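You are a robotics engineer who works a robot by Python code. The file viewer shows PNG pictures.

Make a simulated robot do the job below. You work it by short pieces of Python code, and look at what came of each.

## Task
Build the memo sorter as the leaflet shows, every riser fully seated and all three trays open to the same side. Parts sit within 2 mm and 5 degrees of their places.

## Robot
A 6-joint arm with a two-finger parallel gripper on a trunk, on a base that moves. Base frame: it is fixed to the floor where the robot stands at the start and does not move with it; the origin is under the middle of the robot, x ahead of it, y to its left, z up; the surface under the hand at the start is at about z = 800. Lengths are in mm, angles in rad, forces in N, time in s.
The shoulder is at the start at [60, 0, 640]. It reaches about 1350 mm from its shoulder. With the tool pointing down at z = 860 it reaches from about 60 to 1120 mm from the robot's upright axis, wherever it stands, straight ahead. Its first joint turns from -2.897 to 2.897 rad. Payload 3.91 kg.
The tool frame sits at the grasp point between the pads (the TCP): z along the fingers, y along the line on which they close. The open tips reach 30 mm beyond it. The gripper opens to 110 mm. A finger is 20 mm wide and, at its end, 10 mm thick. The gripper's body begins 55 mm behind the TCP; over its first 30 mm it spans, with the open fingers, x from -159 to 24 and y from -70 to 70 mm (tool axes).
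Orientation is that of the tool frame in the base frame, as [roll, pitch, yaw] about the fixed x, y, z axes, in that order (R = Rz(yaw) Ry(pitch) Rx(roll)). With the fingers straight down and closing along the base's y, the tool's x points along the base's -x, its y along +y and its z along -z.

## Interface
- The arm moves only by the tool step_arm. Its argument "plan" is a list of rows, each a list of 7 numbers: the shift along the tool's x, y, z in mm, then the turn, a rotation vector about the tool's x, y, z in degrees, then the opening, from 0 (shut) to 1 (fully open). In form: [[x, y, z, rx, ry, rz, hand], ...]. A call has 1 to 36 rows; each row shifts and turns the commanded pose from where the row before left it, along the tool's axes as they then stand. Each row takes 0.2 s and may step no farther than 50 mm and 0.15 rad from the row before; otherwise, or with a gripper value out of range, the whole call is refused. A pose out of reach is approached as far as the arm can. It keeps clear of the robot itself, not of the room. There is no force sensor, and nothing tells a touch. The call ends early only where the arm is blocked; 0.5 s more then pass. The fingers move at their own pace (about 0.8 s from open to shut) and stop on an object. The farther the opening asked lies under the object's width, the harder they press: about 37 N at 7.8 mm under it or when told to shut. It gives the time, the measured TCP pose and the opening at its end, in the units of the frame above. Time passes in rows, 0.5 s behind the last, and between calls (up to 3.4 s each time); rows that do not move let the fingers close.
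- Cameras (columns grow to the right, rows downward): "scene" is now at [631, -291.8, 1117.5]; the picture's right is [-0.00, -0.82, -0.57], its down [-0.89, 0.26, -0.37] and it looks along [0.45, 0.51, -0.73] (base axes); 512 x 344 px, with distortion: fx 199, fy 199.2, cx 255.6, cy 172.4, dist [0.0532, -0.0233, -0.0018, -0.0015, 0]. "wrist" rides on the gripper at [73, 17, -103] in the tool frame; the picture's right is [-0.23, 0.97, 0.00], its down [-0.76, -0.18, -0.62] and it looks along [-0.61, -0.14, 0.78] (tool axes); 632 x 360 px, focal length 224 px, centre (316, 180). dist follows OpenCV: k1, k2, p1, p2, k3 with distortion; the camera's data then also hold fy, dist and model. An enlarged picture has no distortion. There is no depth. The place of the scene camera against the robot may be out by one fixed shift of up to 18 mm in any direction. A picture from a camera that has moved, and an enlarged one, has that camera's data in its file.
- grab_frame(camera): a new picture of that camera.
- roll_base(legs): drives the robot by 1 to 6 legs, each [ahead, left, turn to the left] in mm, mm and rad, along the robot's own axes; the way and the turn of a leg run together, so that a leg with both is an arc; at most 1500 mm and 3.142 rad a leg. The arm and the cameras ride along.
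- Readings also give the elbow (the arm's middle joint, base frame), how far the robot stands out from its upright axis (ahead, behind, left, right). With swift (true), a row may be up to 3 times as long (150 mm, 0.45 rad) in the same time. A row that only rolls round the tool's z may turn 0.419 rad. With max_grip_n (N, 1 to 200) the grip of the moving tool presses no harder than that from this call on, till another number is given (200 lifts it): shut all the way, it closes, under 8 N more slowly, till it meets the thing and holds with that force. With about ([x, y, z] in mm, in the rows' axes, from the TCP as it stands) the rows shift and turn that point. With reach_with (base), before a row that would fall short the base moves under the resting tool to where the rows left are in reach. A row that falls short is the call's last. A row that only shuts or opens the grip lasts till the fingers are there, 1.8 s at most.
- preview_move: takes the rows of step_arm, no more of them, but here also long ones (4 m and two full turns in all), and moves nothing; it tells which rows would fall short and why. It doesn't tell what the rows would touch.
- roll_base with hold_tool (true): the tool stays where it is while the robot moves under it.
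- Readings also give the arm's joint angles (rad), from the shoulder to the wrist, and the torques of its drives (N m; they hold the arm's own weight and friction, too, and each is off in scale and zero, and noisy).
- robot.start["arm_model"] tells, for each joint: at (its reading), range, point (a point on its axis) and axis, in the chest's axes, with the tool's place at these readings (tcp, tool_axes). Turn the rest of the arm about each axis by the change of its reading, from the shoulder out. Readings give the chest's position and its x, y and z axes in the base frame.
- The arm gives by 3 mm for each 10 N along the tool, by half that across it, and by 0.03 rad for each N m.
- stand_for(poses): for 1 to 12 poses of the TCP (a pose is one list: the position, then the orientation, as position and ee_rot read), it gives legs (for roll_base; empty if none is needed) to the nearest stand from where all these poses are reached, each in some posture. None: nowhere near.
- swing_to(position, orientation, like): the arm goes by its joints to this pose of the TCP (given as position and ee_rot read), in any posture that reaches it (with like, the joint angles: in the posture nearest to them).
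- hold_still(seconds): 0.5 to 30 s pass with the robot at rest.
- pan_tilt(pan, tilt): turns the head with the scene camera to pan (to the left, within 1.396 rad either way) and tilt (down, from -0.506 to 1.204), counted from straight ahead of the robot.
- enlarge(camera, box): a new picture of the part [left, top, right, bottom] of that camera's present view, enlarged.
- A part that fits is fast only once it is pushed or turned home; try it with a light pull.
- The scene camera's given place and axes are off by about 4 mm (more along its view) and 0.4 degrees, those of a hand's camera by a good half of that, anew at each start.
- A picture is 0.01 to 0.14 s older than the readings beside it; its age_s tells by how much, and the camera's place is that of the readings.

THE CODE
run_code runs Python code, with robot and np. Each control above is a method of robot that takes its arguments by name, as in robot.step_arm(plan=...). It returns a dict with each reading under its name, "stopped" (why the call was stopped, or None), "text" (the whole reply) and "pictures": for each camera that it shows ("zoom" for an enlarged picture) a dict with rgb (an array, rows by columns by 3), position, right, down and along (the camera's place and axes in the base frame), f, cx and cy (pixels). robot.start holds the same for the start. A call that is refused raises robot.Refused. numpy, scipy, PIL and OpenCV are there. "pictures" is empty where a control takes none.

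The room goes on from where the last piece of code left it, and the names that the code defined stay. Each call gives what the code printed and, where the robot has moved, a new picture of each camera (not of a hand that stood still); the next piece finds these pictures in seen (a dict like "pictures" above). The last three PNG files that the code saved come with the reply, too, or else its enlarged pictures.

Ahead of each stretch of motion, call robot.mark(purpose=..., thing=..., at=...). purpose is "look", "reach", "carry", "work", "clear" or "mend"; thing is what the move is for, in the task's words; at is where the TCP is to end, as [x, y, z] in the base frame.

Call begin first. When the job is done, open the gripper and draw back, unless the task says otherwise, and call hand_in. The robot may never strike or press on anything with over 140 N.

Request:
begin()

```text
The code runs in /workdir/runs/start0.
time_s: 0.0
position: [475.1, -340.4, 1056.7]
ee_rot: [3.139, -0.002, 3.141]
grip_width: 110.0
joint angles: [0.689, -0.103, 0.0, 1.702, 0.0, 1.541, -0.689]
joint torques: [-0.66, -18.88, 0.05, -21.07, -0.14, -0.12, 0.12]
elbow: [49.7, 6.8, 1232.3]
robot x, y, heading: [-1.7, -0.0, -0.0]
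stands out: [636.0, 305.0, 305.0, 411.0]
chest position: [61.1, -1.2, 638.3]
chest axes: [[1.0, 0.0, -0.0022], [0.0, 1.0, 0.001], [0.0022, -0.001, 1.0]]
head pan, tilt: [0.606, -0.471]
at 0 s; pictures: scene, wrist
```

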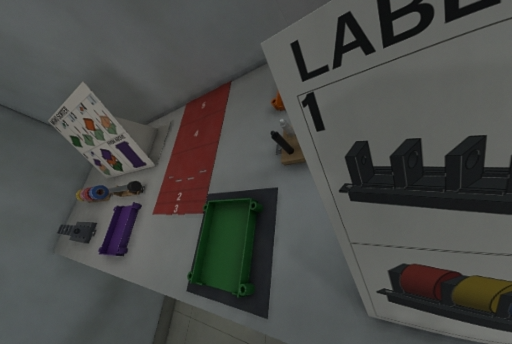

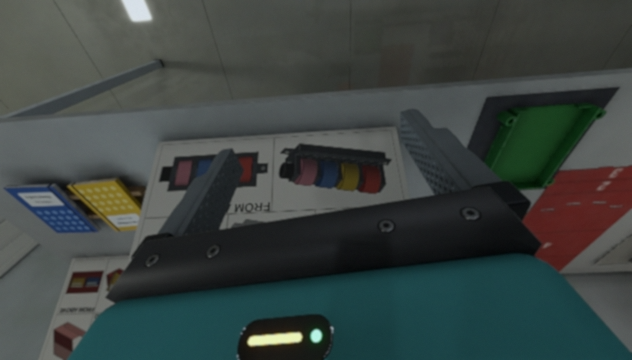

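```python
print({k:(v if k!='pictures' else None) for k,v in robot.start.items()})
for c,p in robot.start['pictures'].items():
    print(c,{k:(v if k!='rgb' else v.shape) for k,v in p.items()})
r=robot.enlarge(camera='scene',box=[40,70,170,190])
print(r.keys())
print({k:(v if k!='rgb' else v.shape) for k,v in r['pictures']['zoom'].items()})
r=robot.enlarge(camera='scene',box=[40,170,170,270])
r=robot.enlarge(camera='scene',box=[150,170,310,330])
```

```text
{'stopped': None, 'text': 'time_s: 0.0\nposition: [475.1, -340.4, 1056.7]\nee_rot: [3.139, -0.002, 3.141]\ngrip_width: 110.0\njoint angles: [0.689, -0.103, 0.0, 1.702, 0.0, 1.541, -0.689]\njoint torques: [-0.66, -18.88, 0.05, -21.07, -0.14, -0.12, 0.12]\nelbow: [49.7, 6.8, 1232.3]\nrobot x, y, heading: [-1.7, -0.0, -0.0]\nstands out: [636.0, 305.0, 305.0, 411.0]\nchest position: [61.1, -1.2, 638.3]\nchest axes: [[1.0, 0.0, -0.0022], [0.0, 1.0, 0.001], [0.0022, -0.001, 1.0]]\nhead pan, tilt: [0.606, -0.471]', 'time_s': 0.0, 'position': [475.1, -340.4, 1056.7], 'ee_rot': [3.139, -0.002, 3.141], 'grip_width': 110.0, 'joint angles': [0.689, -0.103, 0.0, 1.702, 0.0, 1.541, -0.689], 'joint torques': [-0.66, -18.88, 0.05, -21.07, -0.14, -0.12, 0.12], 'elbow': [49.7, 6.8, 1232.3], 'robot x, y, heading': [-1.7, -0.0, -0.0], 'stands out': [636.0, 305.0, 305.0, 411.0], 'chest position': [61.1, -1.2, 638.3], 'chest axes': [[1.0, 0.0, -0.0022], [0.0, 1.0, 0.001], [0.0022, -0.001, 1.0]], 'head pan, tilt': [0.606, -0.471], 'pictures': None, 'arm_model': {'at': [0.68993, -0.10263, 0.0, 1.70187, 0.0007, 1.54147, -0.68975], 'range': [[-2.86234, 2.86234], [-1.46608, 2.05949], [0.0, 0.0], [0.03491, 2.56563], [-2.86234, 2.86234], [-2.00713, 2.00713], [-3.00197, 3.00197]], 'point': [[-1.1, 0.5, -149.3], [-1.4, 0.6, 0.7], [-15.8, 12.4, 177.5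], [-14.0, 10.6, 595.0], [121.9, -101.6, 636.7], [408.8, -338.3, 627.0], [409.0, -338.4, 557.0]], 'axis': [[0.0022, -0.001, -1.0], [0.6365, 0.7713, 0.0006], [0.0, 0.0, 0.0], [0.6365, 0.7713, 0.0006], [0.7711, -0.6362, -0.0261], [0.6365, 0.7713, 0.0013], [0.0033, -0.0011, -1.0]], 'slides': [False, False, False, False, False, False, False], 'tcp': [409.5, -338.5, 422.0], 'tool_axes': [[-1.0, 0.0001, -0.0033], [0.0001, 1.0, -0.0011], [0.0033, -0.0011, -1.0]]}}
scene {'position': array([ 631. , -291.8, 1117.5]), 'right': array([-7.000e-04, -8.212e-01, -5.706e-01]), 'down': array([-0.8911,  0.2594, -0.3723]), 'along': array([ 0.4538,  0.5082, -0.732 ]), 'f': 199.0, 'cx': 255.6, 'cy': 172.4, 'fy': 199.2, 'dist': array([ 0.0532, -0.0233, -0.0018, -0.0015,  0.    ]), 'model': 'radial', 'age_s': 0.04, 'rgb': (344, 512, 3)}
wrist {'position': array([ 400.5, -323.4, 1159.7]), 'right': array([0.2265, 0.974 , 0.0011]), 'down': array([ 0.7615, -0.1778,  0.6233]), 'along': array([ 0.6073, -0.1403, -0.782 ]), 'f': 223.6, 'cx': 316.0, 'cy': 180.0, 'age_s': 0.016, 'rgb': (360, 632, 3)}
dict_keys(['stopped', 'text', '2.94 times; it has an f, cx and cy of its own', 'pictures'])
{'position': array([ 631. , -291.8, 1117.5]), 'right': array([-7.000e-04, -8.212e-01, -5.706e-01]), 'down': array([-0.8911,  0.2594, -0.3723]), 'along': array([ 0.4538,  0.5082, -0.732 ]), 'f': 585.5, 'cx': 685.5, 'cy': 294.0, 'age_s': 0.04, 'rgb': (346, 512, 3)}
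at 0 s; pictures: 002_zoom.png, 003_zoom.png, 004_zoom.png
```

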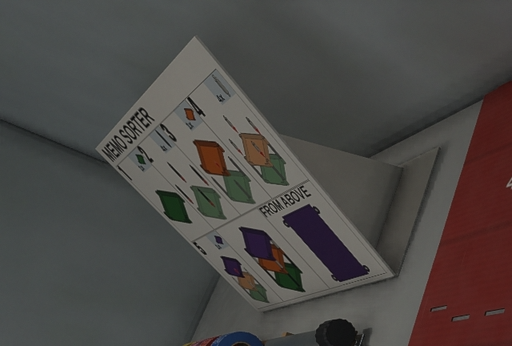

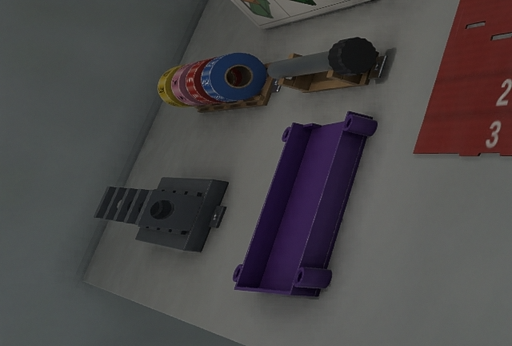

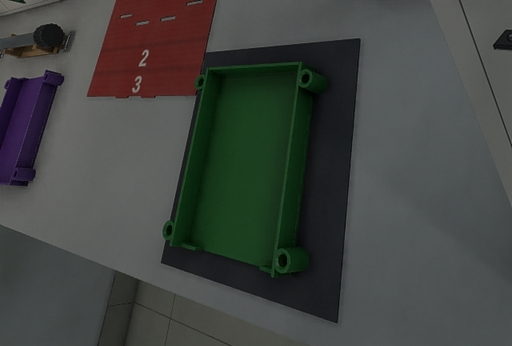

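```python
r=robot.enlarge(camera='scene',box=[55,80,135,140])
r=robot.enlarge(camera='scene',box=[85,125,165,185])
r=robot.enlarge(camera='scene',box=[140,60,330,220])
```

```text
at 0 s; pictures: 005_zoom.png, 006_zoom.png, 007_zoom.png
```

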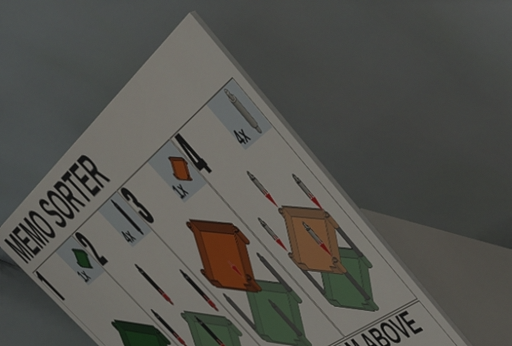

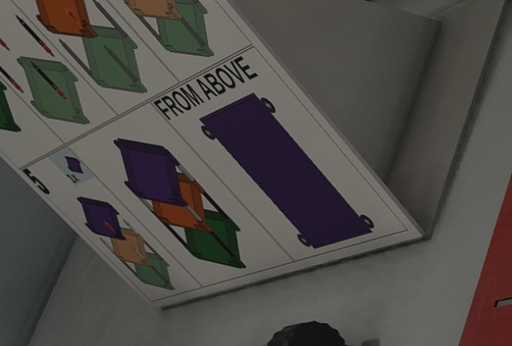

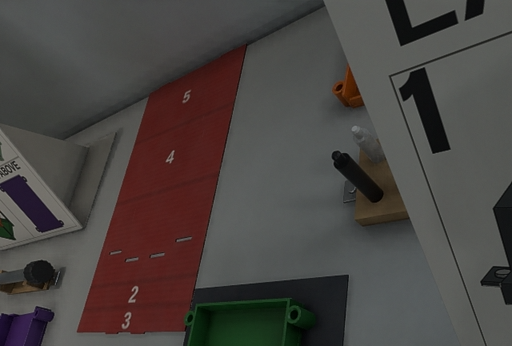

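```python
def info(r):
    print(r['text'])
    for c,p in r['pictures'].items():
        print(c,{k:(np.round(v,4).tolist() if k!='rgb' else v.shape) for k,v in p.items() if k!='model'})
robot.mark(purpose='look',thing='memo sorter parts',at=[475,-340,1057])
r=robot.pan_tilt(pan=0.0,tilt=0.0)
info(r)
```

```text
time_s: 1.4
position: [475.2, -340.4, 1056.4]
ee_rot: [3.139, -0.002, 3.141]
grip_width: 110.0
joint angles: [0.689, -0.101, 0.0, 1.702, 0.0, 1.543, -0.689]
joint torques: [-0.49, -18.63, -0.22, -21.54, -0.04, -0.19, 0.07]
elbow: [49.7, 6.8, 1232.3]
robot x, y, heading: [-1.7, -0.0, -0.0]
stands out: [601.0, 305.0, 305.0, 411.0]
chest position: [61.1, -1.2, 638.3]
chest axes: [[1.0, 0.0, -0.0022], [0.0, 1.0, 0.001], [0.0022, -0.001, 1.0]]
head pan, tilt: [0.0, -0.002]
at 1 s; pictures: scene, wrist
```

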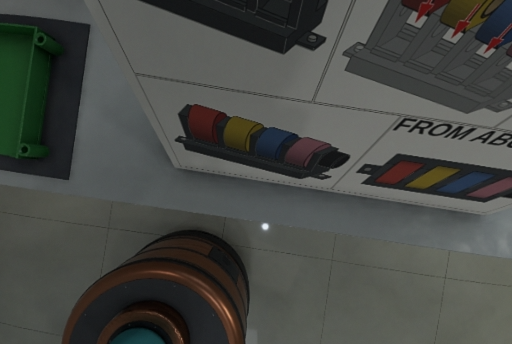

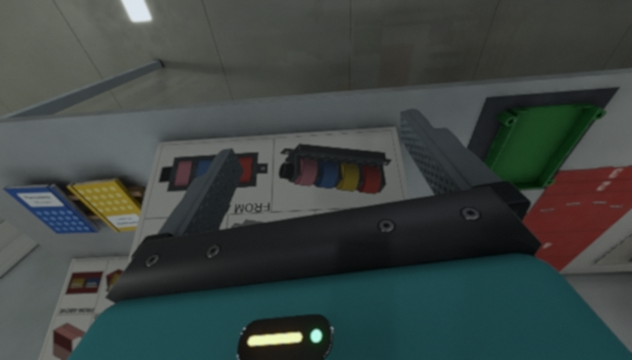

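```python
for c,p in seen.items():
    print(c,{k:(np.round(v,4).tolist() if k!='rgb' else v.shape) for k,v in p.items() if k!='model'})
print(r.keys())
```

```text
scene {'position': [584.3, -340.9, 1078.4], 'right': [-0.0002, -1.0, -0.0017], 'down': [-1.0, 0.0002, 0.0005], 'along': [-0.0005, 0.0017, -1.0], 'f': 199.0, 'cx': 255.6, 'cy': 172.4, 'fy': 199.2, 'dist': [0.0532, -0.0233, -0.0018, -0.0015, 0.0], 'age_s': 0.044, 'rgb': (344, 512, 3)}
wrist {'position': [400.6, -323.6, 1159.4], 'right': [0.2266, 0.974, 0.0018], 'down': [0.7621, -0.1784, 0.6223], 'along': [0.6065, -0.1396, -0.7828], 'f': 223.6, 'cx': 316.0, 'cy': 180.0, 'age_s': 0.02, 'rgb': (360, 632, 3)}
dict_keys(['stopped', 'text', 'time_s', 'position', 'ee_rot', 'grip_width', 'joint angles', 'joint torques', 'elbow', 'robot x, y, heading', 'stands out', 'chest position', 'chest axes', 'head pan, tilt', 'pictures'])
at 1 s; pictures: none, as the robot has not moved
```

```python
import cv2
from PIL import Image
from scipy.spatial.transform import Rotation as Rot
np.set_printoptions(suppress=True,precision=2,linewidth=150)
def Kd(p):
    K=np.array([[p['f'],0,p['cx']],[0,p.get('fy',p['f']),p['cy']],[0,0,1.]])
    return K,np.array(p.get('dist',np.zeros(5)),float)
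def Rc(p):
    M=np.array([p['right'],p['down'],p['along']],float).T
    U,_,Vt=np.linalg.svd(M); return U@Vt
def ray(p,uv):
    K,d=Kd(p)
    n=cv2.undistortPointsIter(np.array([[uv]],float),K,d,None,None,(3,100,1e-9))[0,0]
    v=Rc(p)@np.array([n[0],n[1],1.]); return np.array(p['position'],float),v/np.linalg.norm(v)
def onz(p,uv,z):
    o,v=ray(p,uv); return o+v*(z-o[2])/v[2]
def proj(p,X):
    K,d=Kd(p); X=np.atleast_2d(np.array(X,float))
    Xc=(X-np.array(p['position']))@Rc(p)
    return cv2.projectPoints(Xc,np.zeros(3),np.zeros(3),K,d)[0][:,0,:]
def tri(obs):
    A=np.zeros((3,3));b=np.zeros(3);rs=[ray(p,uv) for p,uv in obs]
    for o,v in rs:
        M=np.eye(3)-np.outer(v,v);A+=M;b+=M@o
    X=np.linalg.solve(A,b)
    return X,[float(np.linalg.norm(np.cross(X-o,v))) for o,v in rs]
S0=robot.start['pictures']['scene'];W0=robot.start['pictures']['wrist'];S1=seen['scene'];W1=seen['wrist']
print('label leaflet BL',onz(S0,(371,316),800),onz(S1,(177,167),800),onz(W0,(402,126),800))
print('label leaflet BR',onz(S1,(490,213),800),onz(W0,(160,142),800))
print('mat corners',[onz(S0,u,800) for u in [(268,318),(278,188),(187,290),(208,194)]])
print('mat',onz(S1,(68,178),800),onz(S1,(89,24),800),onz(W0,(487,98),800),onz(W0,(617,88),800))
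print('tri mat',tri([(S0,(268,318)),(S1,(68,178)),(W0,(487,98))]))
print('purple',[onz(S0,u,800) for u in [(100,253),(124,255),(140,207),(115,208)]])
print('memo leaflet',[onz(S0,u,800) for u in [(110,178),(155,167)]])
print('riser block',onz(S0,(283,165),800),'orange',onz(S0,(278,108),800))
o,v=ray(S0,(262,42)); print(o,v,[o+v*t for t in (100,150,200,250,300)])
print('red',[onz(S0,u,800) for u in [(153,213),(203,212),(231,82),(187,102)]])
def rectify(p,x0,x1,y0,y1,z,s=1.0,gain=1.5):
    xs=np.arange(x1,x0,-1/s);ys=np.arange(y1,y0,-1/s)
    X,Y=np.meshgrid(xs,ys,indexing='ij')
    P=np.stack([X,Y,np.full_like(X,z)],-1).reshape(-1,3)
    uv=proj(p,P).reshape(X.shape+(2,)).astype(np.float32)
    Xc=(P-np.array(p['position']))@Rc(p)
    bad=((Xc[:,2]<=0)|(np.hypot(Xc[:,0],Xc[:,1])>1.9*Xc[:,2]) if 'dist' in p else Xc[:,2]<=0).reshape(X.shape)
    im=cv2.remap(p['rgb'],uv[...,0],uv[...,1],cv2.INTER_CUBIC); im[bad]=0
    return np.clip(im*gain,0,255).astype(np.uint8)
Image.fromarray(rectify(S0,300,1300,-400,1000,800,0.7)).save('a.png')
```

```text
label leaflet BL [ 588.77 -237.6   800.  ] [ 591.59 -231.43  800.  ] [ 597.51 -216.41  800.  ]
label leaflet BR [ 528.18 -660.3   800.  ] [ 529.96 -643.01  800.  ]
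mat corners [array([573.77, -94.29, 800.  ]), array([ 778.68, -124.04,  800.  ]), array([604.36, 101.77, 800.  ]), array([809.41,  73.35, 800.  ])]
mat [576.2  -85.76 800.  ] [ 784.16 -115.6   800.  ] [579.06 -84.8  800.  ] [608.24 108.13 800.  ]
tri mat (array([575.22, -93.96, 807.63]), [4.335241733716237, 1.5145700428972948, 3.512882301613416])
purple [array([703.84, 588.4 , 800.  ]), array([687.9 , 413.13, 800.  ]), array([834.54, 397.84, 800.  ]), array([865.24, 589.97, 800.  ])]
memo leaflet [array([1037.65,  753.02,  800.  ]), array([977.37, 368.74, 800.  ])]
riser block [ 824.97 -138.14  800.  ] orange [ 978.22 -135.5   800.  ]
[ 631.  -291.8 1117.5] [ 0.86  0.27 -0.43] [array([ 717.26, -265.24, 1074.44]), array([ 760.39, -251.97, 1052.9 ]), array([ 803.51, -238.69, 1031.37]), array([ 846.64, -225.41, 1009.84]), array([ 889.77, -212.13,  988.31])]
red [array([799.58, 308.13, 800.  ]), array([765.41,  83.56, 800.  ]), array([1177.3 ,   23.32,  800.  ]), array([1225.14,  249.89,  800.  ])]
at 1 s; pictures: a.png
```

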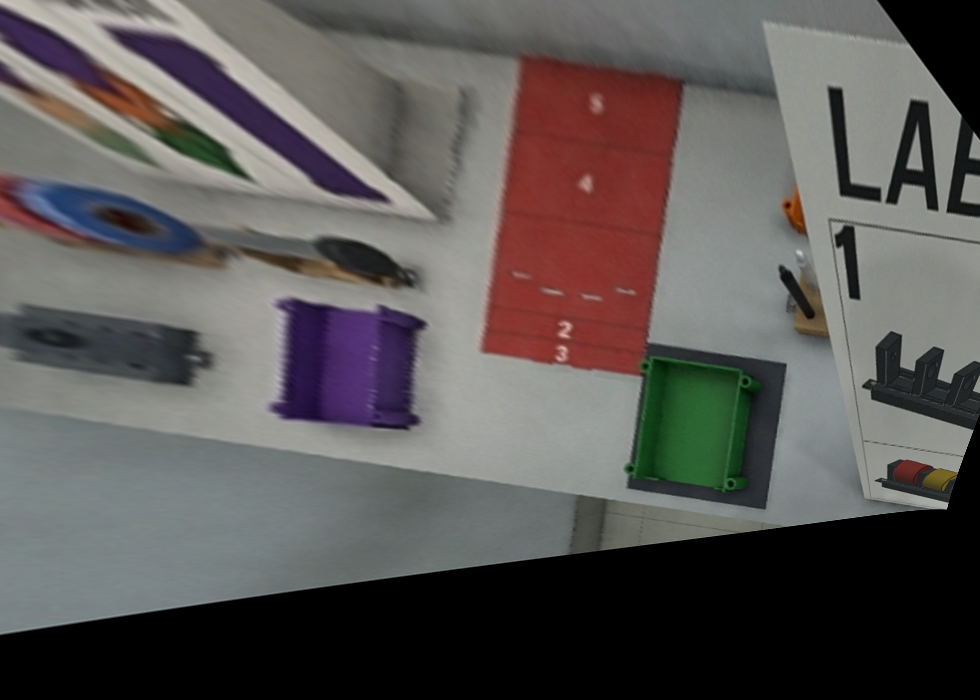

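```python
def Rm(e): return Rot.from_euler('xyz',e).as_matrix()
def Rdown(yaw_deg):
    # yaw 0: tool x -> -X, y -> +Y, z down; yaw about base z
    return Rot.from_euler('z',yaw_deg,degrees=True).as_matrix()@np.diag([-1.,1,-1])
cmd={'p':np.array([475.1,-340.4,1056.7]),'R':Rm([3.139,-0.002,3.141]),'g':1.0}
last=r
def rows_from(poses,start=None):
    s=start or cmd
    p,R=s['p'].copy(),s['R'].copy();rows=[]
    for q,Q,g in poses:
        d=R.T@(q-p);w=Rot.from_matrix(R.T@Q).as_rotvec(degrees=True)
        rows.append([*map(float,d),*map(float,w),float(g)]);p,R=q,Q
    return rows
def path(wps,start=None,vmax=45.,wmax=0.135,blend=25.,ease=True):
    """wps: list of (pos,R,g[,v]); returns list of poses, corners rounded, eased ends"""
    s=start or cmd
    P=[s['p']];Rs=[s['R']];G=[s['g']];V=[]
    for w in wps:
        P.append(np.array(w[0],float));Rs.append(Rs[-1] if w[1] is None else w[1]);G.append(G[-1] if w[2] is None else w[2]);V.append(w[3] if len(w)>3 else vmax)
    # dense samples
    D=[];
    for i in range(len(P)-1):
        rv=Rot.from_matrix(Rs[i].T@Rs[i+1]).as_rotvec()
        L=np.linalg.norm(P[i+1]-P[i]);n=max(int(max(L,np.linalg.norm(rv)*300)/0.5),2)
        for t in np.arange(n)/n:
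            D.append((P[i]+(P[i+1]-P[i])*t,Rs[i]@Rot.from_rotvec(rv*t).as_matrix(),G[i]+(G[i+1]-G[i])*t,V[i]))
    D.append((P[-1],Rs[-1],G[-1],V[-1]))
    X=np.array([d[0] for d in D]);n=len(X)
    if blend>0 and len(wps)>1:
        k=int(blend/0.5);C=np.vstack([np.zeros(3),np.cumsum(X,0)]);Y=X.copy()
        for i in range(n):
            h=min(k,i,n-1-i);Y[i]=(C[i+h+1]-C[i-h])/(2*h+1)
        X=Y
    ds=np.linalg.norm(np.diff(X,axis=0),axis=1)
    da=np.array([np.linalg.norm(Rot.from_matrix(D[i][1].T@D[i+1][1]).as_rotvec()) for i in range(n-1)])
    v=np.array([d[3] for d in D[:-1]])
    de=np.maximum(np.maximum(ds,da*vmax/wmax),1e-6)
    if ease:
        acc=22.;v=v.copy();v[0]=min(v[0],10);v[-1]=min(v[-1],8)
        for i in range(1,n-1): v[i]=min(v[i],np.sqrt(v[i-1]**2+2*acc*de[i]))
        for i in range(n-3,-1,-1): v[i]=min(v[i],np.sqrt(v[i+1]**2+2*acc*de[i]))
    T=np.concatenate([[0],np.cumsum(de/v)]);N=max(int(np.ceil(T[-1])),1)
    idx=[int(np.argmin(abs(T-T[-1]*j/N))) for j in range(1,N+1)];idx[-1]=n-1
    return [(X[i],D[i][1],D[i][2]) for i in idx]
def run(poses,**kw):
    global last
    for a in range(0,len(poses),36):
        ch=poses[a:a+36]
        last=robot.step_arm(plan=rows_from(ch),**kw)
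        cmd['p'],cmd['R'],cmd['g']=ch[-1][0].copy(),ch[-1][1].copy(),ch[-1][2]
        if last['stopped']:
            print('STOPPED',last['stopped']);print(last['text']);break
    rep();return last
def rep():
    p=np.array(last['position']);R=Rm(last['ee_rot'])
    print('t',last['time_s'],'pos',p,'err',p-cmd['p'],'roterr(deg)',Rot.from_matrix(R@cmd['R'].T).as_rotvec(degrees=True),'grip',last['grip_width'])
    print(' q',last['joint angles'],'tq',last['joint torques'],'elbow',last['elbow'])
def go(wps,**kw):
    pk={k:kw.pop(k) for k in ('vmax','wmax','blend','ease') if k in kw}
    return run(path(wps,**pk),**kw)
def prev(wps,start=None):
    s=start or cmd;ps=[];R=s['R'];g=s['g']
    for w in wps:
        R=R if w[1] is None else w[1];g=g if w[2] is None else w[2];ps.append((np.array(w[0],float),R,g))
    print(robot.preview_move(plan=rows_from(ps,s))['text'])
tgt=[([680,-20,1200],Rdown(0),1.0)]
prev(tgt)
print(len(path(tgt)))
robot.mark(purpose='look',thing='risers and trays',at=tgt[0][0])
go(tgt)
for c,p in last['pictures'].items():
    print(c,{k:(np.round(v,4).tolist() if k!='rgb' else v.shape) for k,v in p.items() if k!='model'})
```

```text
every row is in reach
11
t 4.6 pos [ 677.9  -18.9 1201.1] err [-2.1  1.1  1.1] roterr(deg) [ 0.15  0.11 -0.03] grip 110.0
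 q [0.031, 0.086, 0.0, 1.232, 0.002, 1.822, -0.03] tq [0.07, -29.31, -0.45, -20.48, -0.12, -0.17, -0.05] elbow [155.1, -3.6, 1228.2]
at 5 s; pictures: scene, wrist
```

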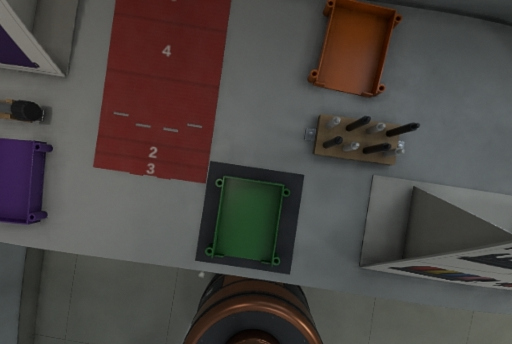

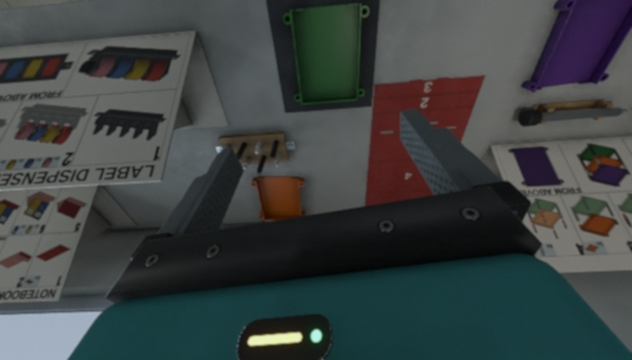

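```python
S2=seen['scene'];W2=seen['wrist']
for c,p in seen.items():
    print(c,{k:(np.round(v,4).tolist() if k!='rgb' else v.shape) for k,v in p.items() if k!='model'})
def zoom(cam,box):
    return robot.enlarge(camera=cam,box=[int(round(b)) for b in box])['pictures']['zoom']
def show(p,name,gain=1.6,s=2,gamma=0.85):
    im=p['rgb'] if isinstance(p,dict) else p
    im=np.clip(255*(np.clip(im*gain/255.,0,1))**gamma,0,255).astype(np.uint8)
    if s!=1: im=cv2.resize(im,None,fx=s,fy=s,interpolation=cv2.INTER_CUBIC)
    Image.fromarray(im).save(name);return im
Z2r=zoom('scene',[300,95,430,180]);show(Z2r,'a.png')
Z2o=zoom('scene',[285,0,435,105]);show(Z2o,'b.png')
Z2g=zoom('scene',[170,165,330,275]);show(Z2g,'c.png')
```

```text
scene {'position': [788.6, -18.9, 1221.4], 'right': [-0.0002, -1.0, -0.0006], 'down': [-1.0, 0.0002, 0.0008], 'along': [-0.0008, 0.0006, -1.0], 'f': 199.0, 'cx': 255.6, 'cy': 172.4, 'fy': 199.2, 'dist': [0.0532, -0.0233, -0.0018, -0.0015, 0.0], 'age_s': 0.029, 'rgb': (344, 512, 3)}
wrist {'position': [605.2, -1.7, 1302.5], 'right': [0.2276, 0.9738, 0.0005], 'down': [0.7636, -0.1788, 0.6205], 'along': [0.6043, -0.1408, -0.7842], 'f': 223.6, 'cx': 316.0, 'cy': 180.0, 'age_s': 0.038, 'rgb': (360, 632, 3)}
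at 5 s; pictures: a.png, b.png, c.png
```

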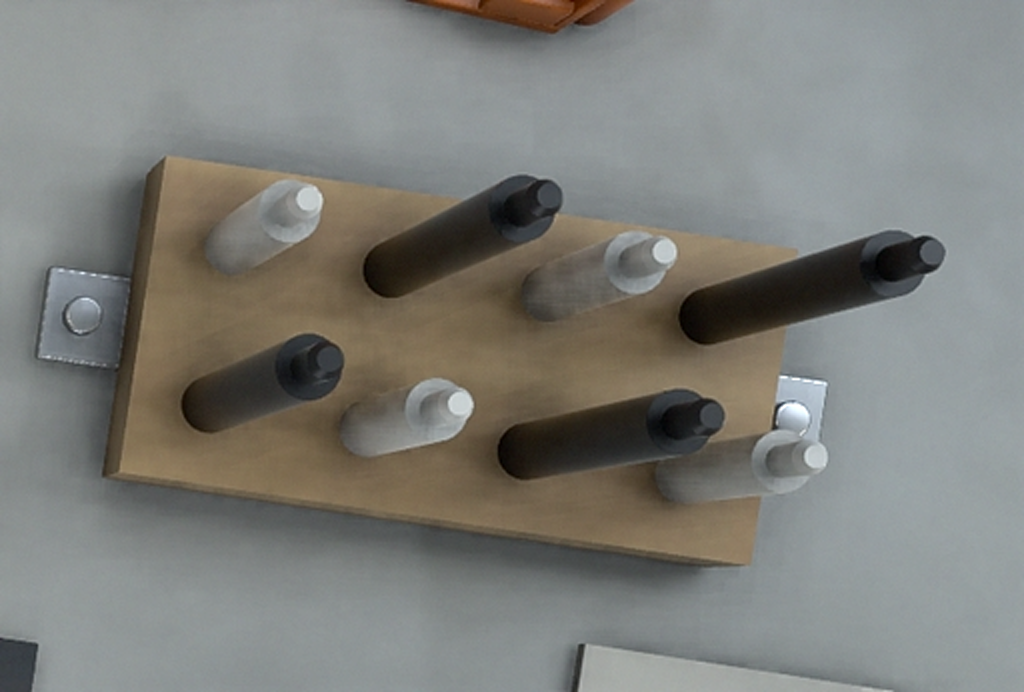

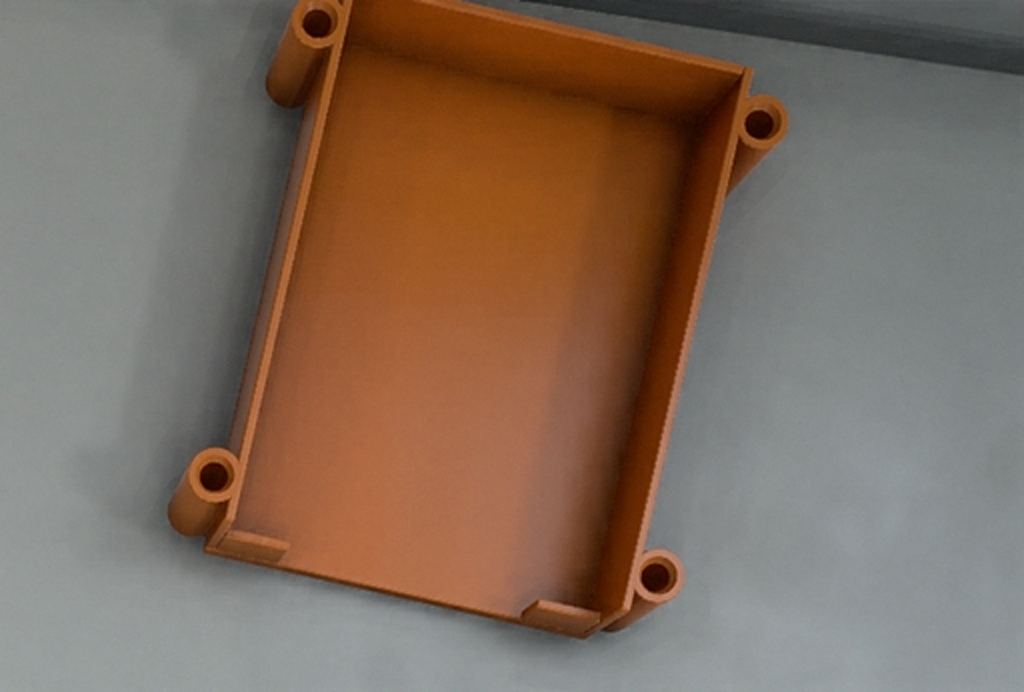

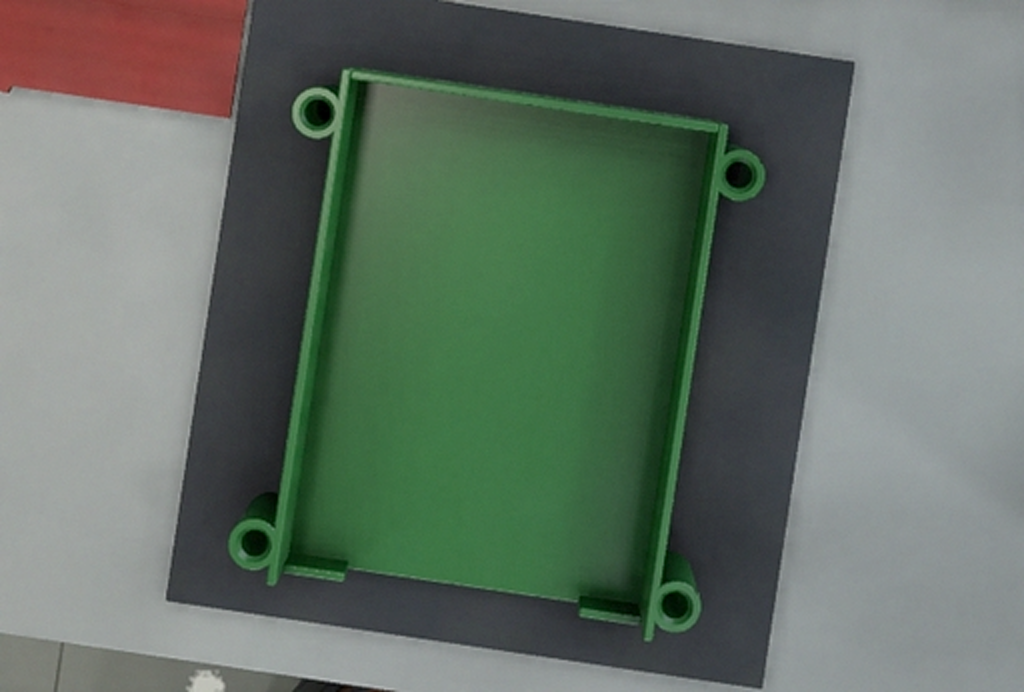

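```python
robot.mark(purpose='look',thing='leaflet and purple tray',at=cmd['p'].tolist())
r=robot.pan_tilt(pan=0.85,tilt=-0.3)
S3=r['pictures']['scene'] if 'scene' in r['pictures'] else robot.grab_frame(camera='scene')['pictures']['scene']
print(r['text']);print({k:(np.round(v,4).tolist() if k!='rgb' else v.shape) for k,v in S3.items() if k!='model'})
```

```text
time_s: 6.2
position: [678.4, -19.6, 1201.7]
ee_rot: [3.139, -0.002, 3.141]
grip_width: 110.0
joint angles: [0.031, 0.084, 0.0, 1.232, 0.002, 1.824, -0.03]
joint torques: [-0.33, -28.86, 0.45, -20.05, -0.17, -0.09, 0.06]
elbow: [155.1, -3.6, 1228.2]
robot x, y, heading: [-1.7, -0.0, -0.0]
stands out: [828.0, 305.0, 305.0, 305.0]
chest position: [62.5, -0.5, 639.2]
chest axes: [[1.0, 0.0, -0.0033], [0.0, 1.0, 0.0001], [0.0033, -0.0001, 1.0]]
head pan, tilt: [0.848, -0.298]
{'position': [818.9, 53.8, 1267.3], 'right': [-0.0016, -0.6605, -0.7508], 'down': [-0.956, 0.2211, -0.1926], 'along': [0.2932, 0.7175, -0.6319], 'f': 199.0, 'cx': 255.6, 'cy': 172.4, 'fy': 199.2, 'dist': [0.0532, -0.0233, -0.0018, -0.0015, 0.0], 'age_s': 0.036, 'rgb': (344, 512, 3)}
at 6 s; pictures: scene, wrist
```

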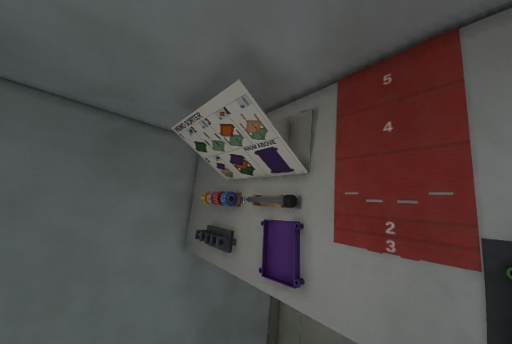

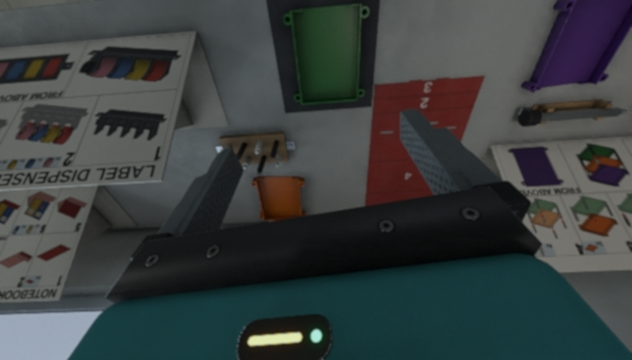

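```python
Z3p=zoom('scene',[225,210,345,295]);show(Z3p,'a.png')
ZL=[zoom('scene',b) for b in ([168,76,254,134],[225,76,311,134],[168,126,254,184],[225,126,311,184])]
ZLall=zoom('scene',[160,72,320,185]);show(ZLall,'b.png')
```

```text
at 6 s; pictures: a.png, b.png
```

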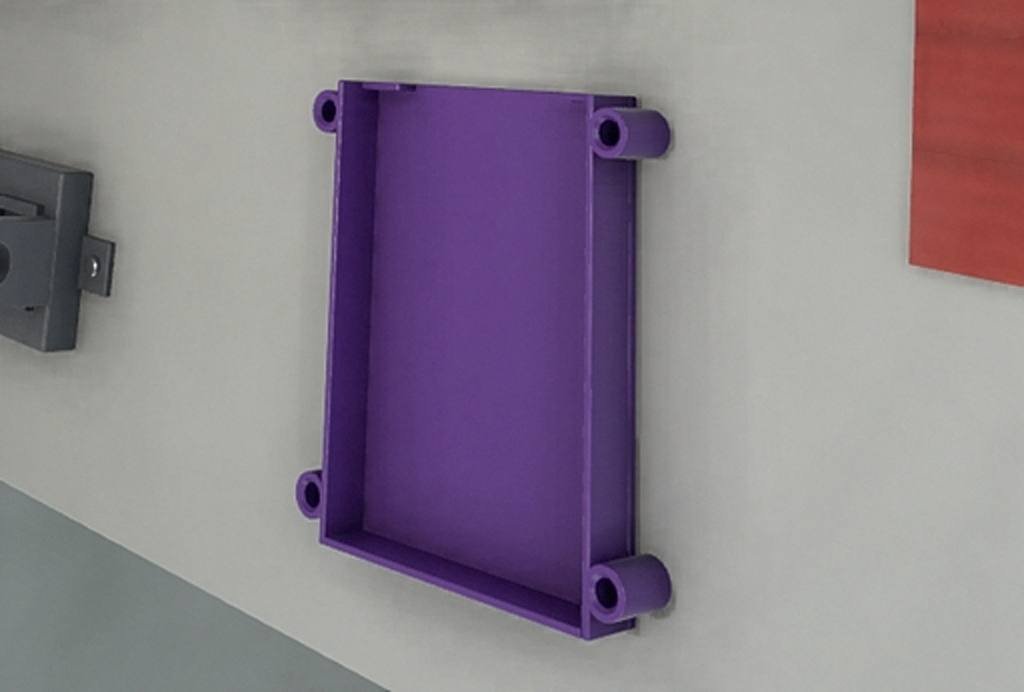

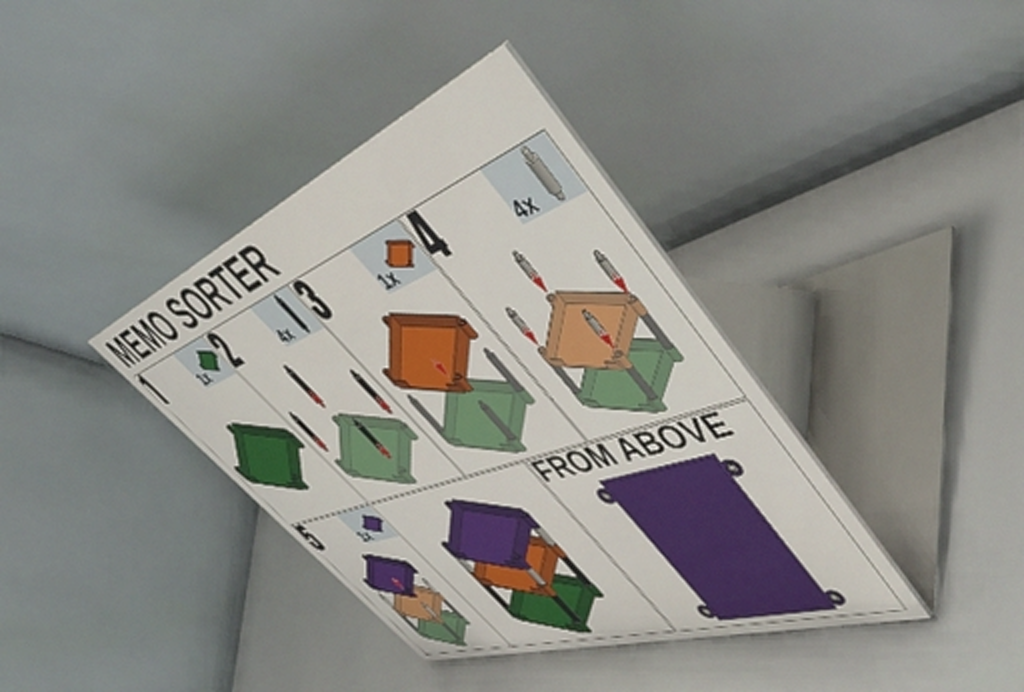

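```python
def U2(uv,s=2): return (np.array(uv,float)+0.5)/s-0.5
cs=[(89,342),(504,41),(930,616),(424,658)]
BLp=onz(ZLall,U2(cs[3]),803);BRp=onz(ZLall,U2(cs[2]),803);print(BLp,BRp,np.linalg.norm(BLp-BRp))
Wd,Hd=1500,1100
dst=np.float32([[0,0],[Wd,0],[Wd,Hd],[0,Hd]])
out=np.zeros((Hd,Wd,3),np.uint8)
for z in [ZLall]+ZL:
    src=np.float32([proj(z,ray(ZLall,U2(c))[0]+1000*ray(ZLall,U2(c))[1])[0] for c in cs])
    H=cv2.getPerspectiveTransform(src,dst)
    w=cv2.warpPerspective(z['rgb'],H,(Wd,Hd),flags=cv2.INTER_CUBIC)
    m=cv2.warpPerspective(np.pad(np.ones((z['rgb'].shape[0]-6,z['rgb'].shape[1]-6),np.uint8),3),H,(Wd,Hd))>0
    out[m]=w[m]
show(out,'a.png',s=1,gain=1.5)
```

```text
[1046.56  777.    803.  ] [981.75 358.71 803.  ] 423.27759170907376
at 6 s; pictures: a.png
```

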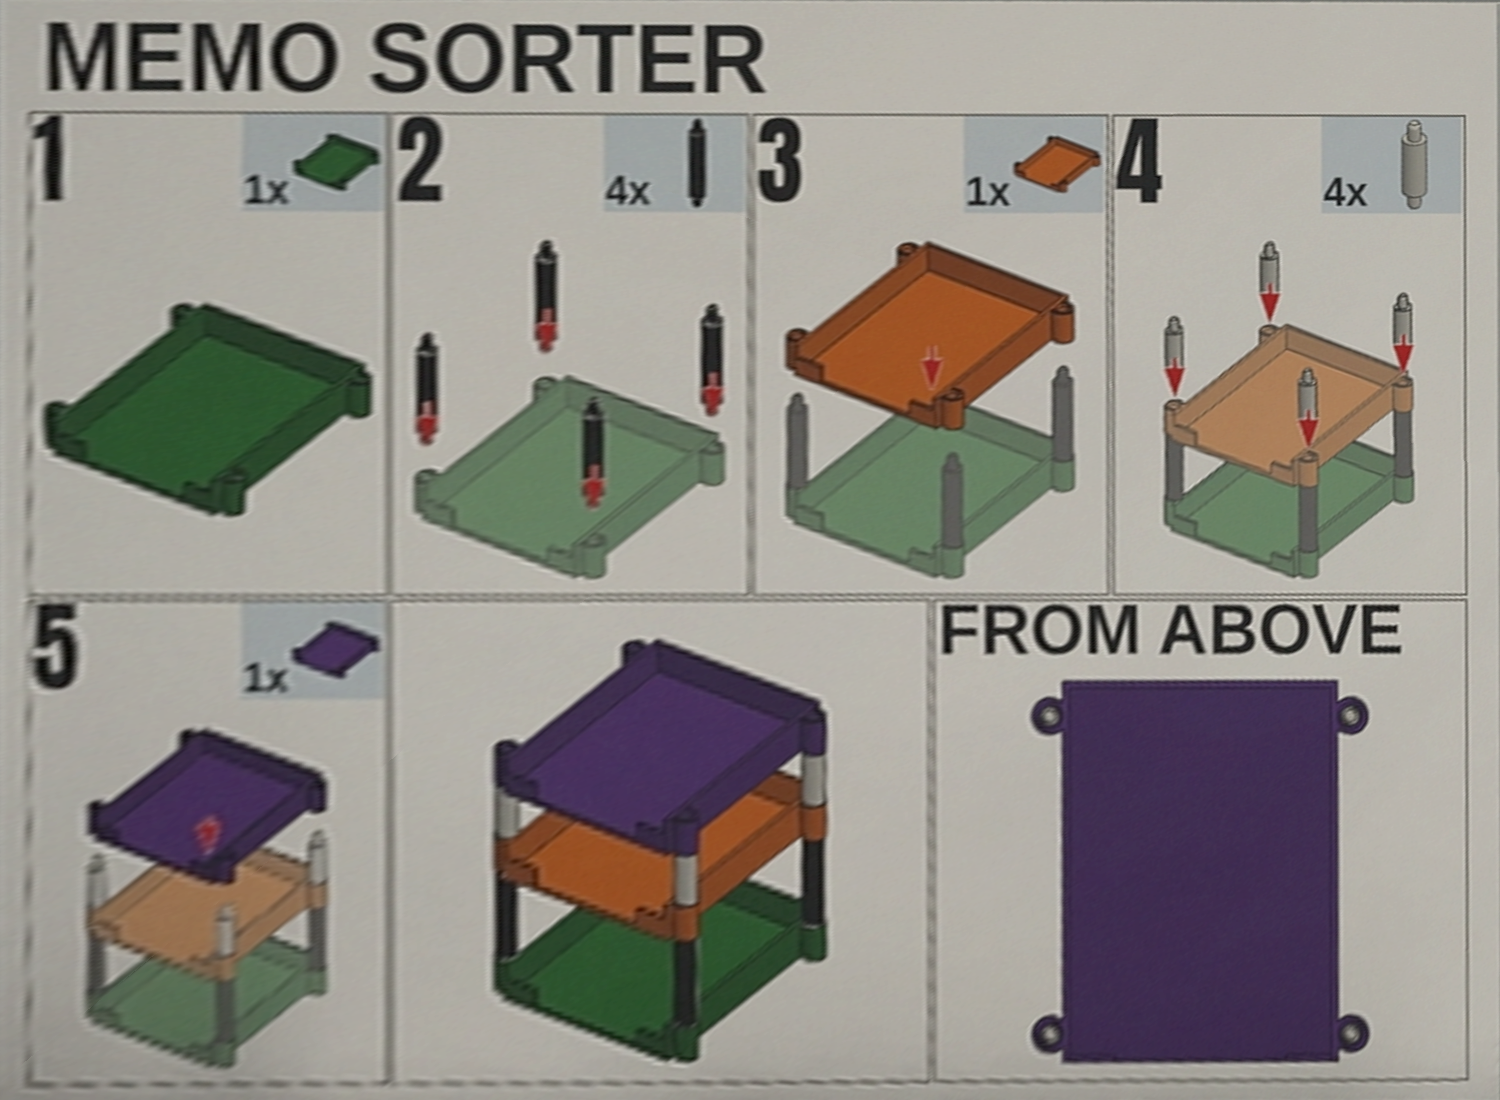

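```python
W3g=zoom('wrist',[245,0,425,110]);show(W3g,'a.png',gain=1.5)
W3r=zoom('wrist',[205,120,310,180]);show(W3r,'b.png',gain=1.5)
W3f=zoom('wrist',[130,90,550,330]);show(W3f,'c.png',gain=1.5)
print(W3g['rgb'].shape,W3r['rgb'].shape)
W3p=zoom('wrist',[480,0,632,100]);W3o=zoom('wrist',[225,165,330,225])
W3=robot.grab_frame(camera='wrist')['pictures']['wrist']
for p in (W2,W3,W3g): print({k:(np.round(v,4).tolist() if k!='rgb' else v.shape) for k,v in p.items() if k!='model'})
```

```text
(360, 632, 3) (360, 632, 3)
{'position': [605.2, -1.7, 1302.5], 'right': [0.2276, 0.9738, 0.0005], 'down': [0.7636, -0.1788, 0.6205], 'along': [0.6043, -0.1408, -0.7842], 'f': 223.6, 'cx': 316.0, 'cy': 180.0, 'age_s': 0.038, 'rgb': (360, 632, 3)}
{'position': [604.9, -1.5, 1304.1], 'right': [0.2273, 0.9738, 0.0003], 'down': [0.7631, -0.1783, 0.6212], 'along': [0.605, -0.1409, -0.7837], 'f': 223.6, 'cx': 316.0, 'cy': 180.0, 'age_s': 0.046, 'rgb': (360, 632, 3)}
{'position': [604.9, -1.5, 1304.1], 'right': [0.2273, 0.9738, 0.0003], 'down': [0.7631, -0.1783, 0.6212], 'along': [0.605, -0.1409, -0.7837], 'f': 731.7, 'cx': 253.8, 'cy': 589.1, 'age_s': 0.046, 'rgb': (360, 632, 3)}
at 6 s; pictures: a.png, b.png, c.png
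```

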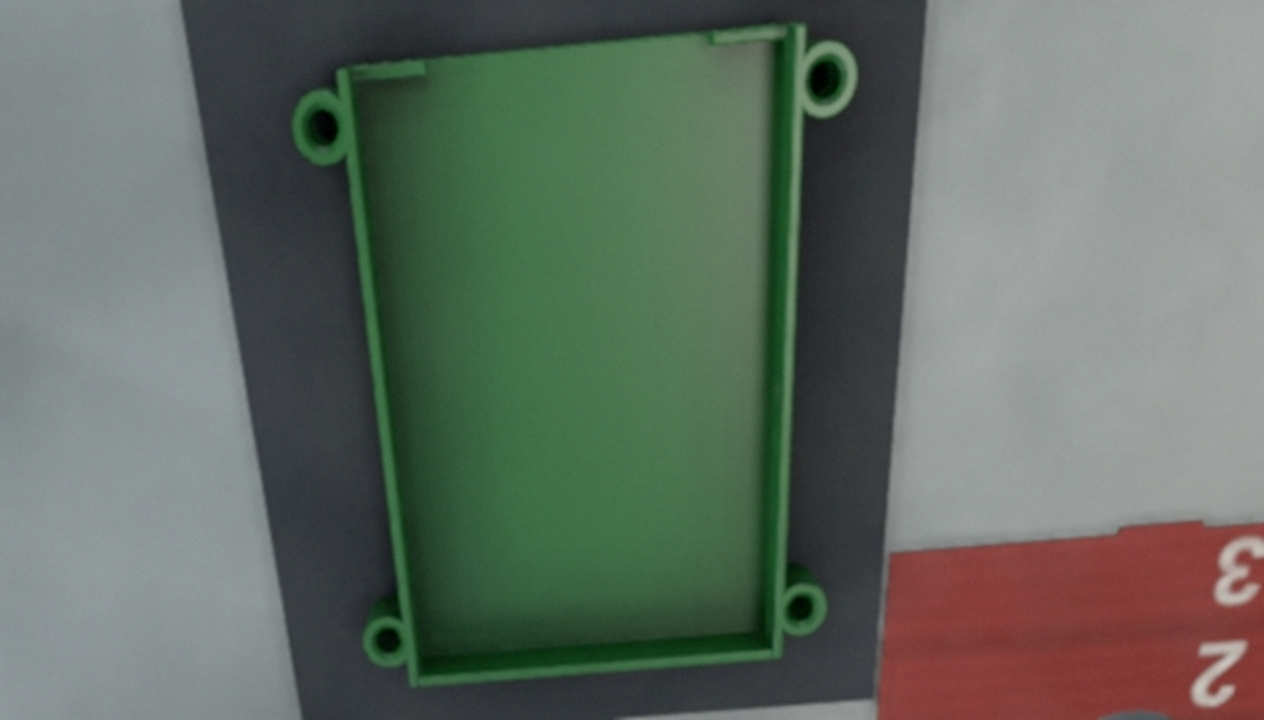

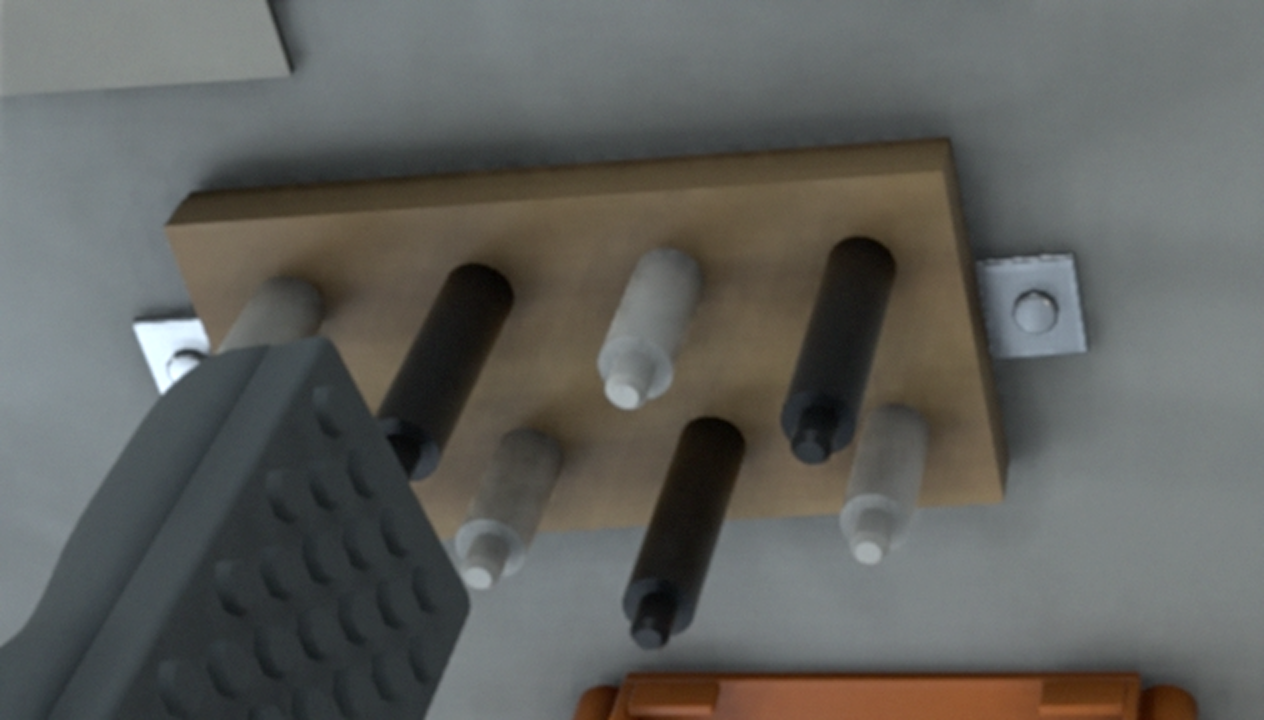

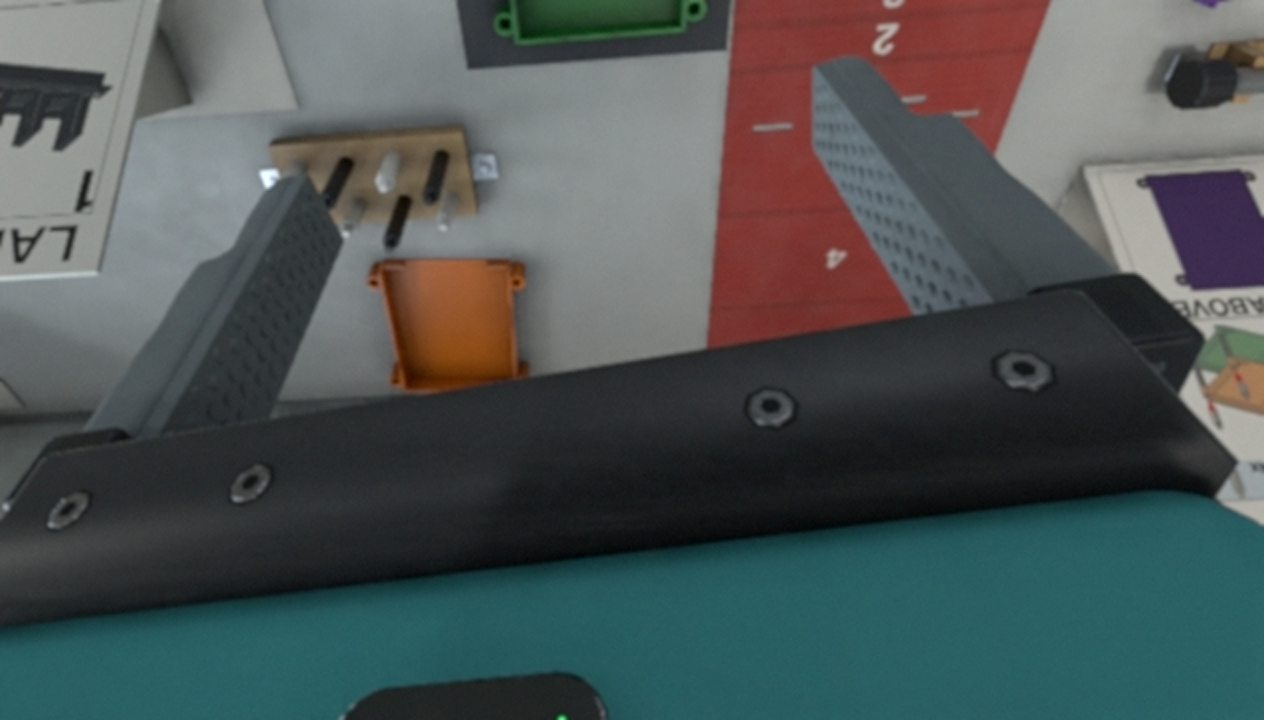

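```python
gS={'BL':(317,112),'BR':(740,175),'FL':(254,543),'FR':(675,606)}
gW={'BL':(801,608),'BR':(387,640),'FL':(827,78),'FR':(322,126)}
G={}
for k in gS:
    X,e=tri([(Z2g,U2(gS[k])),(W3g,U2(gW[k]))]);G[k]=X;print(k,X,np.round(e,2),onz(Z2g,U2(gS[k]),830),onz(W3g,U2(gW[k]),830))
print([np.linalg.norm(G[a]-G[b]) for a,b in (('BL','BR'),('FL','FR'),('BL','FL'),('BR','FR'))])
rS={'b1':(307,200),'b2':(545,196),'b3':(660,250),'b4':(927,253),'f1':(326,357),'f2':(459,403),'f3':(709,414),'f4':(813,457)}
rW={'f1':(811,445),'f2':(624,392),'b1':(868,549),'b2':(649,631),'b3':(479,575)}
for k in rW:
    X,e=tri([(Z2r,U2(rS[k])),(W3r,U2(rW[k]))]);print(k,X,np.round(e,2))
for k,a,b in (('blk FL top',(119,472),(944,171)),('blk FL bot',(104,476),(949,139)),('blk BL top',(166,157),(1002,502)),('blk FR top',(751,564),(166,224)),('shoulder f1',(309,367),(818,421)),('shoulder f2',(438,410),(636,368)),('shoulder b2',(524,209),(660,607)),('shoulder b1',(290,212),(876,522)),('screw',(83,314),(1036,312)),('plate corner',(583,645),(291,73))):
    X,e=tri([(Z2r,U2(a)),(W3r,U2(b))]);print(k,X,np.round(e,2))
for k,a,b in (('mat BR',(854,62),None),):
    pass
# fingertips in the wrist camera
Rt=Rm(last['ee_rot']);pt=np.array([678.4,-19.6,1201.7])
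for c in ([10,55,30],[-10,55,30],[10,-55,30],[-10,-55,30],[10,65,30],[0,0,0]):
    print(c,proj(W3f,pt+Rt@np.array(c,float))*2+0.5,proj(W3r,pt+Rt@np.array(c,float))*2+0.5)
```

```text
BL [768.35  54.32 828.01] [1.51 1.51] [768.24  52.44 830.  ] [767.98  55.58 830.  ]
BR [748.53 -76.9  828.09] [2.08 2.08] [748.68 -78.71 830.  ] [747.86 -74.5  830.  ]
FL [635.04  74.04 830.81] [2.17 2.17] [634.55  72.03 830.  ] [635.43  76.35 830.  ]
FR [615.31 -56.28 830.34] [2.22 2.22] [615.01 -58.54 830.  ] [615.36 -54.09 830.  ]
[np.float64(132.7119602668227), np.float64(131.81329624716432), np.float64(134.7941512390338), np.float64(134.82176244652487)]
f1 [ 843.42 -158.04  886.36] [2.31 2.31]
f2 [ 836.84 -196.95  863.97] [2.29 2.29]
b1 [ 881.91 -163.52  863.89] [2.13 2.13]
b2 [ 876.37 -202.97  887.15] [2.34 2.34]
b3 [ 870.67 -241.9   863.56] [2.08 2.08]
blk FL top [ 825.89 -134.46  820.68] [2.25 2.25]
blk FL bot [ 826.33 -135.27  805.24] [2.13 2.13]
blk BL top [ 904.54 -147.04  819.21] [1.85 1.85]
blk FR top [ 802.58 -291.24  819.93] [2.74 2.74]
shoulder f1 [ 842.42 -157.3   879.8 ] [2.23 2.23]
shoulder f2 [ 836.3  -195.99  856.38] [2.34 2.34]
shoulder b2 [ 875.08 -201.5   881.55] [2.5 2.5]
shoulder b1 [ 881.43 -163.03  855.29] [2.28 2.28]
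screw [ 867.87 -129.5   806.58] [2.11 2.11]
plate corner [ 782.5  -257.53  807.3 ] [2.17 2.17]
[10, 55, 30] [[807.6   72.91]] [[2322.75  -69.76]]
[-10, 55, 30] [[807.89 157.63]] [[2323.91  269.1 ]]
[10, -55, 30] [[310.94 178.5 ]] [[336.4  352.57]]
[-10, -55, 30] [[347.8  247.38]] [[483.84 628.01]]
[10, 65, 30] [[858.46  62.09]] [[2526.15 -113.  ]]
[0, 0, 0] [[555.47 247.87]] [[1314.38  629.99]]
at 6 s; pictures: none, as the robot has not moved
```

```python
W3l=zoom('wrist',[100,140,205,200]);show(W3l,'a.png',s=1)
W3b=zoom('wrist',[0,150,320,330]);show(W3b,'b.png',s=2)
show(S3,'c.png',s=2)
X,e=tri([(S0,(262,42)),(W3,(162.5,181))]);print('leaflet top-left',X,e)
am=robot.start['arm_model']
```

```text
leaflet top-left [ 747.01 -255.89 1059.25] [0.33105973260644683, 0.3310597326063278]
at 6 s; pictures: a.png, b.png, c.png
```

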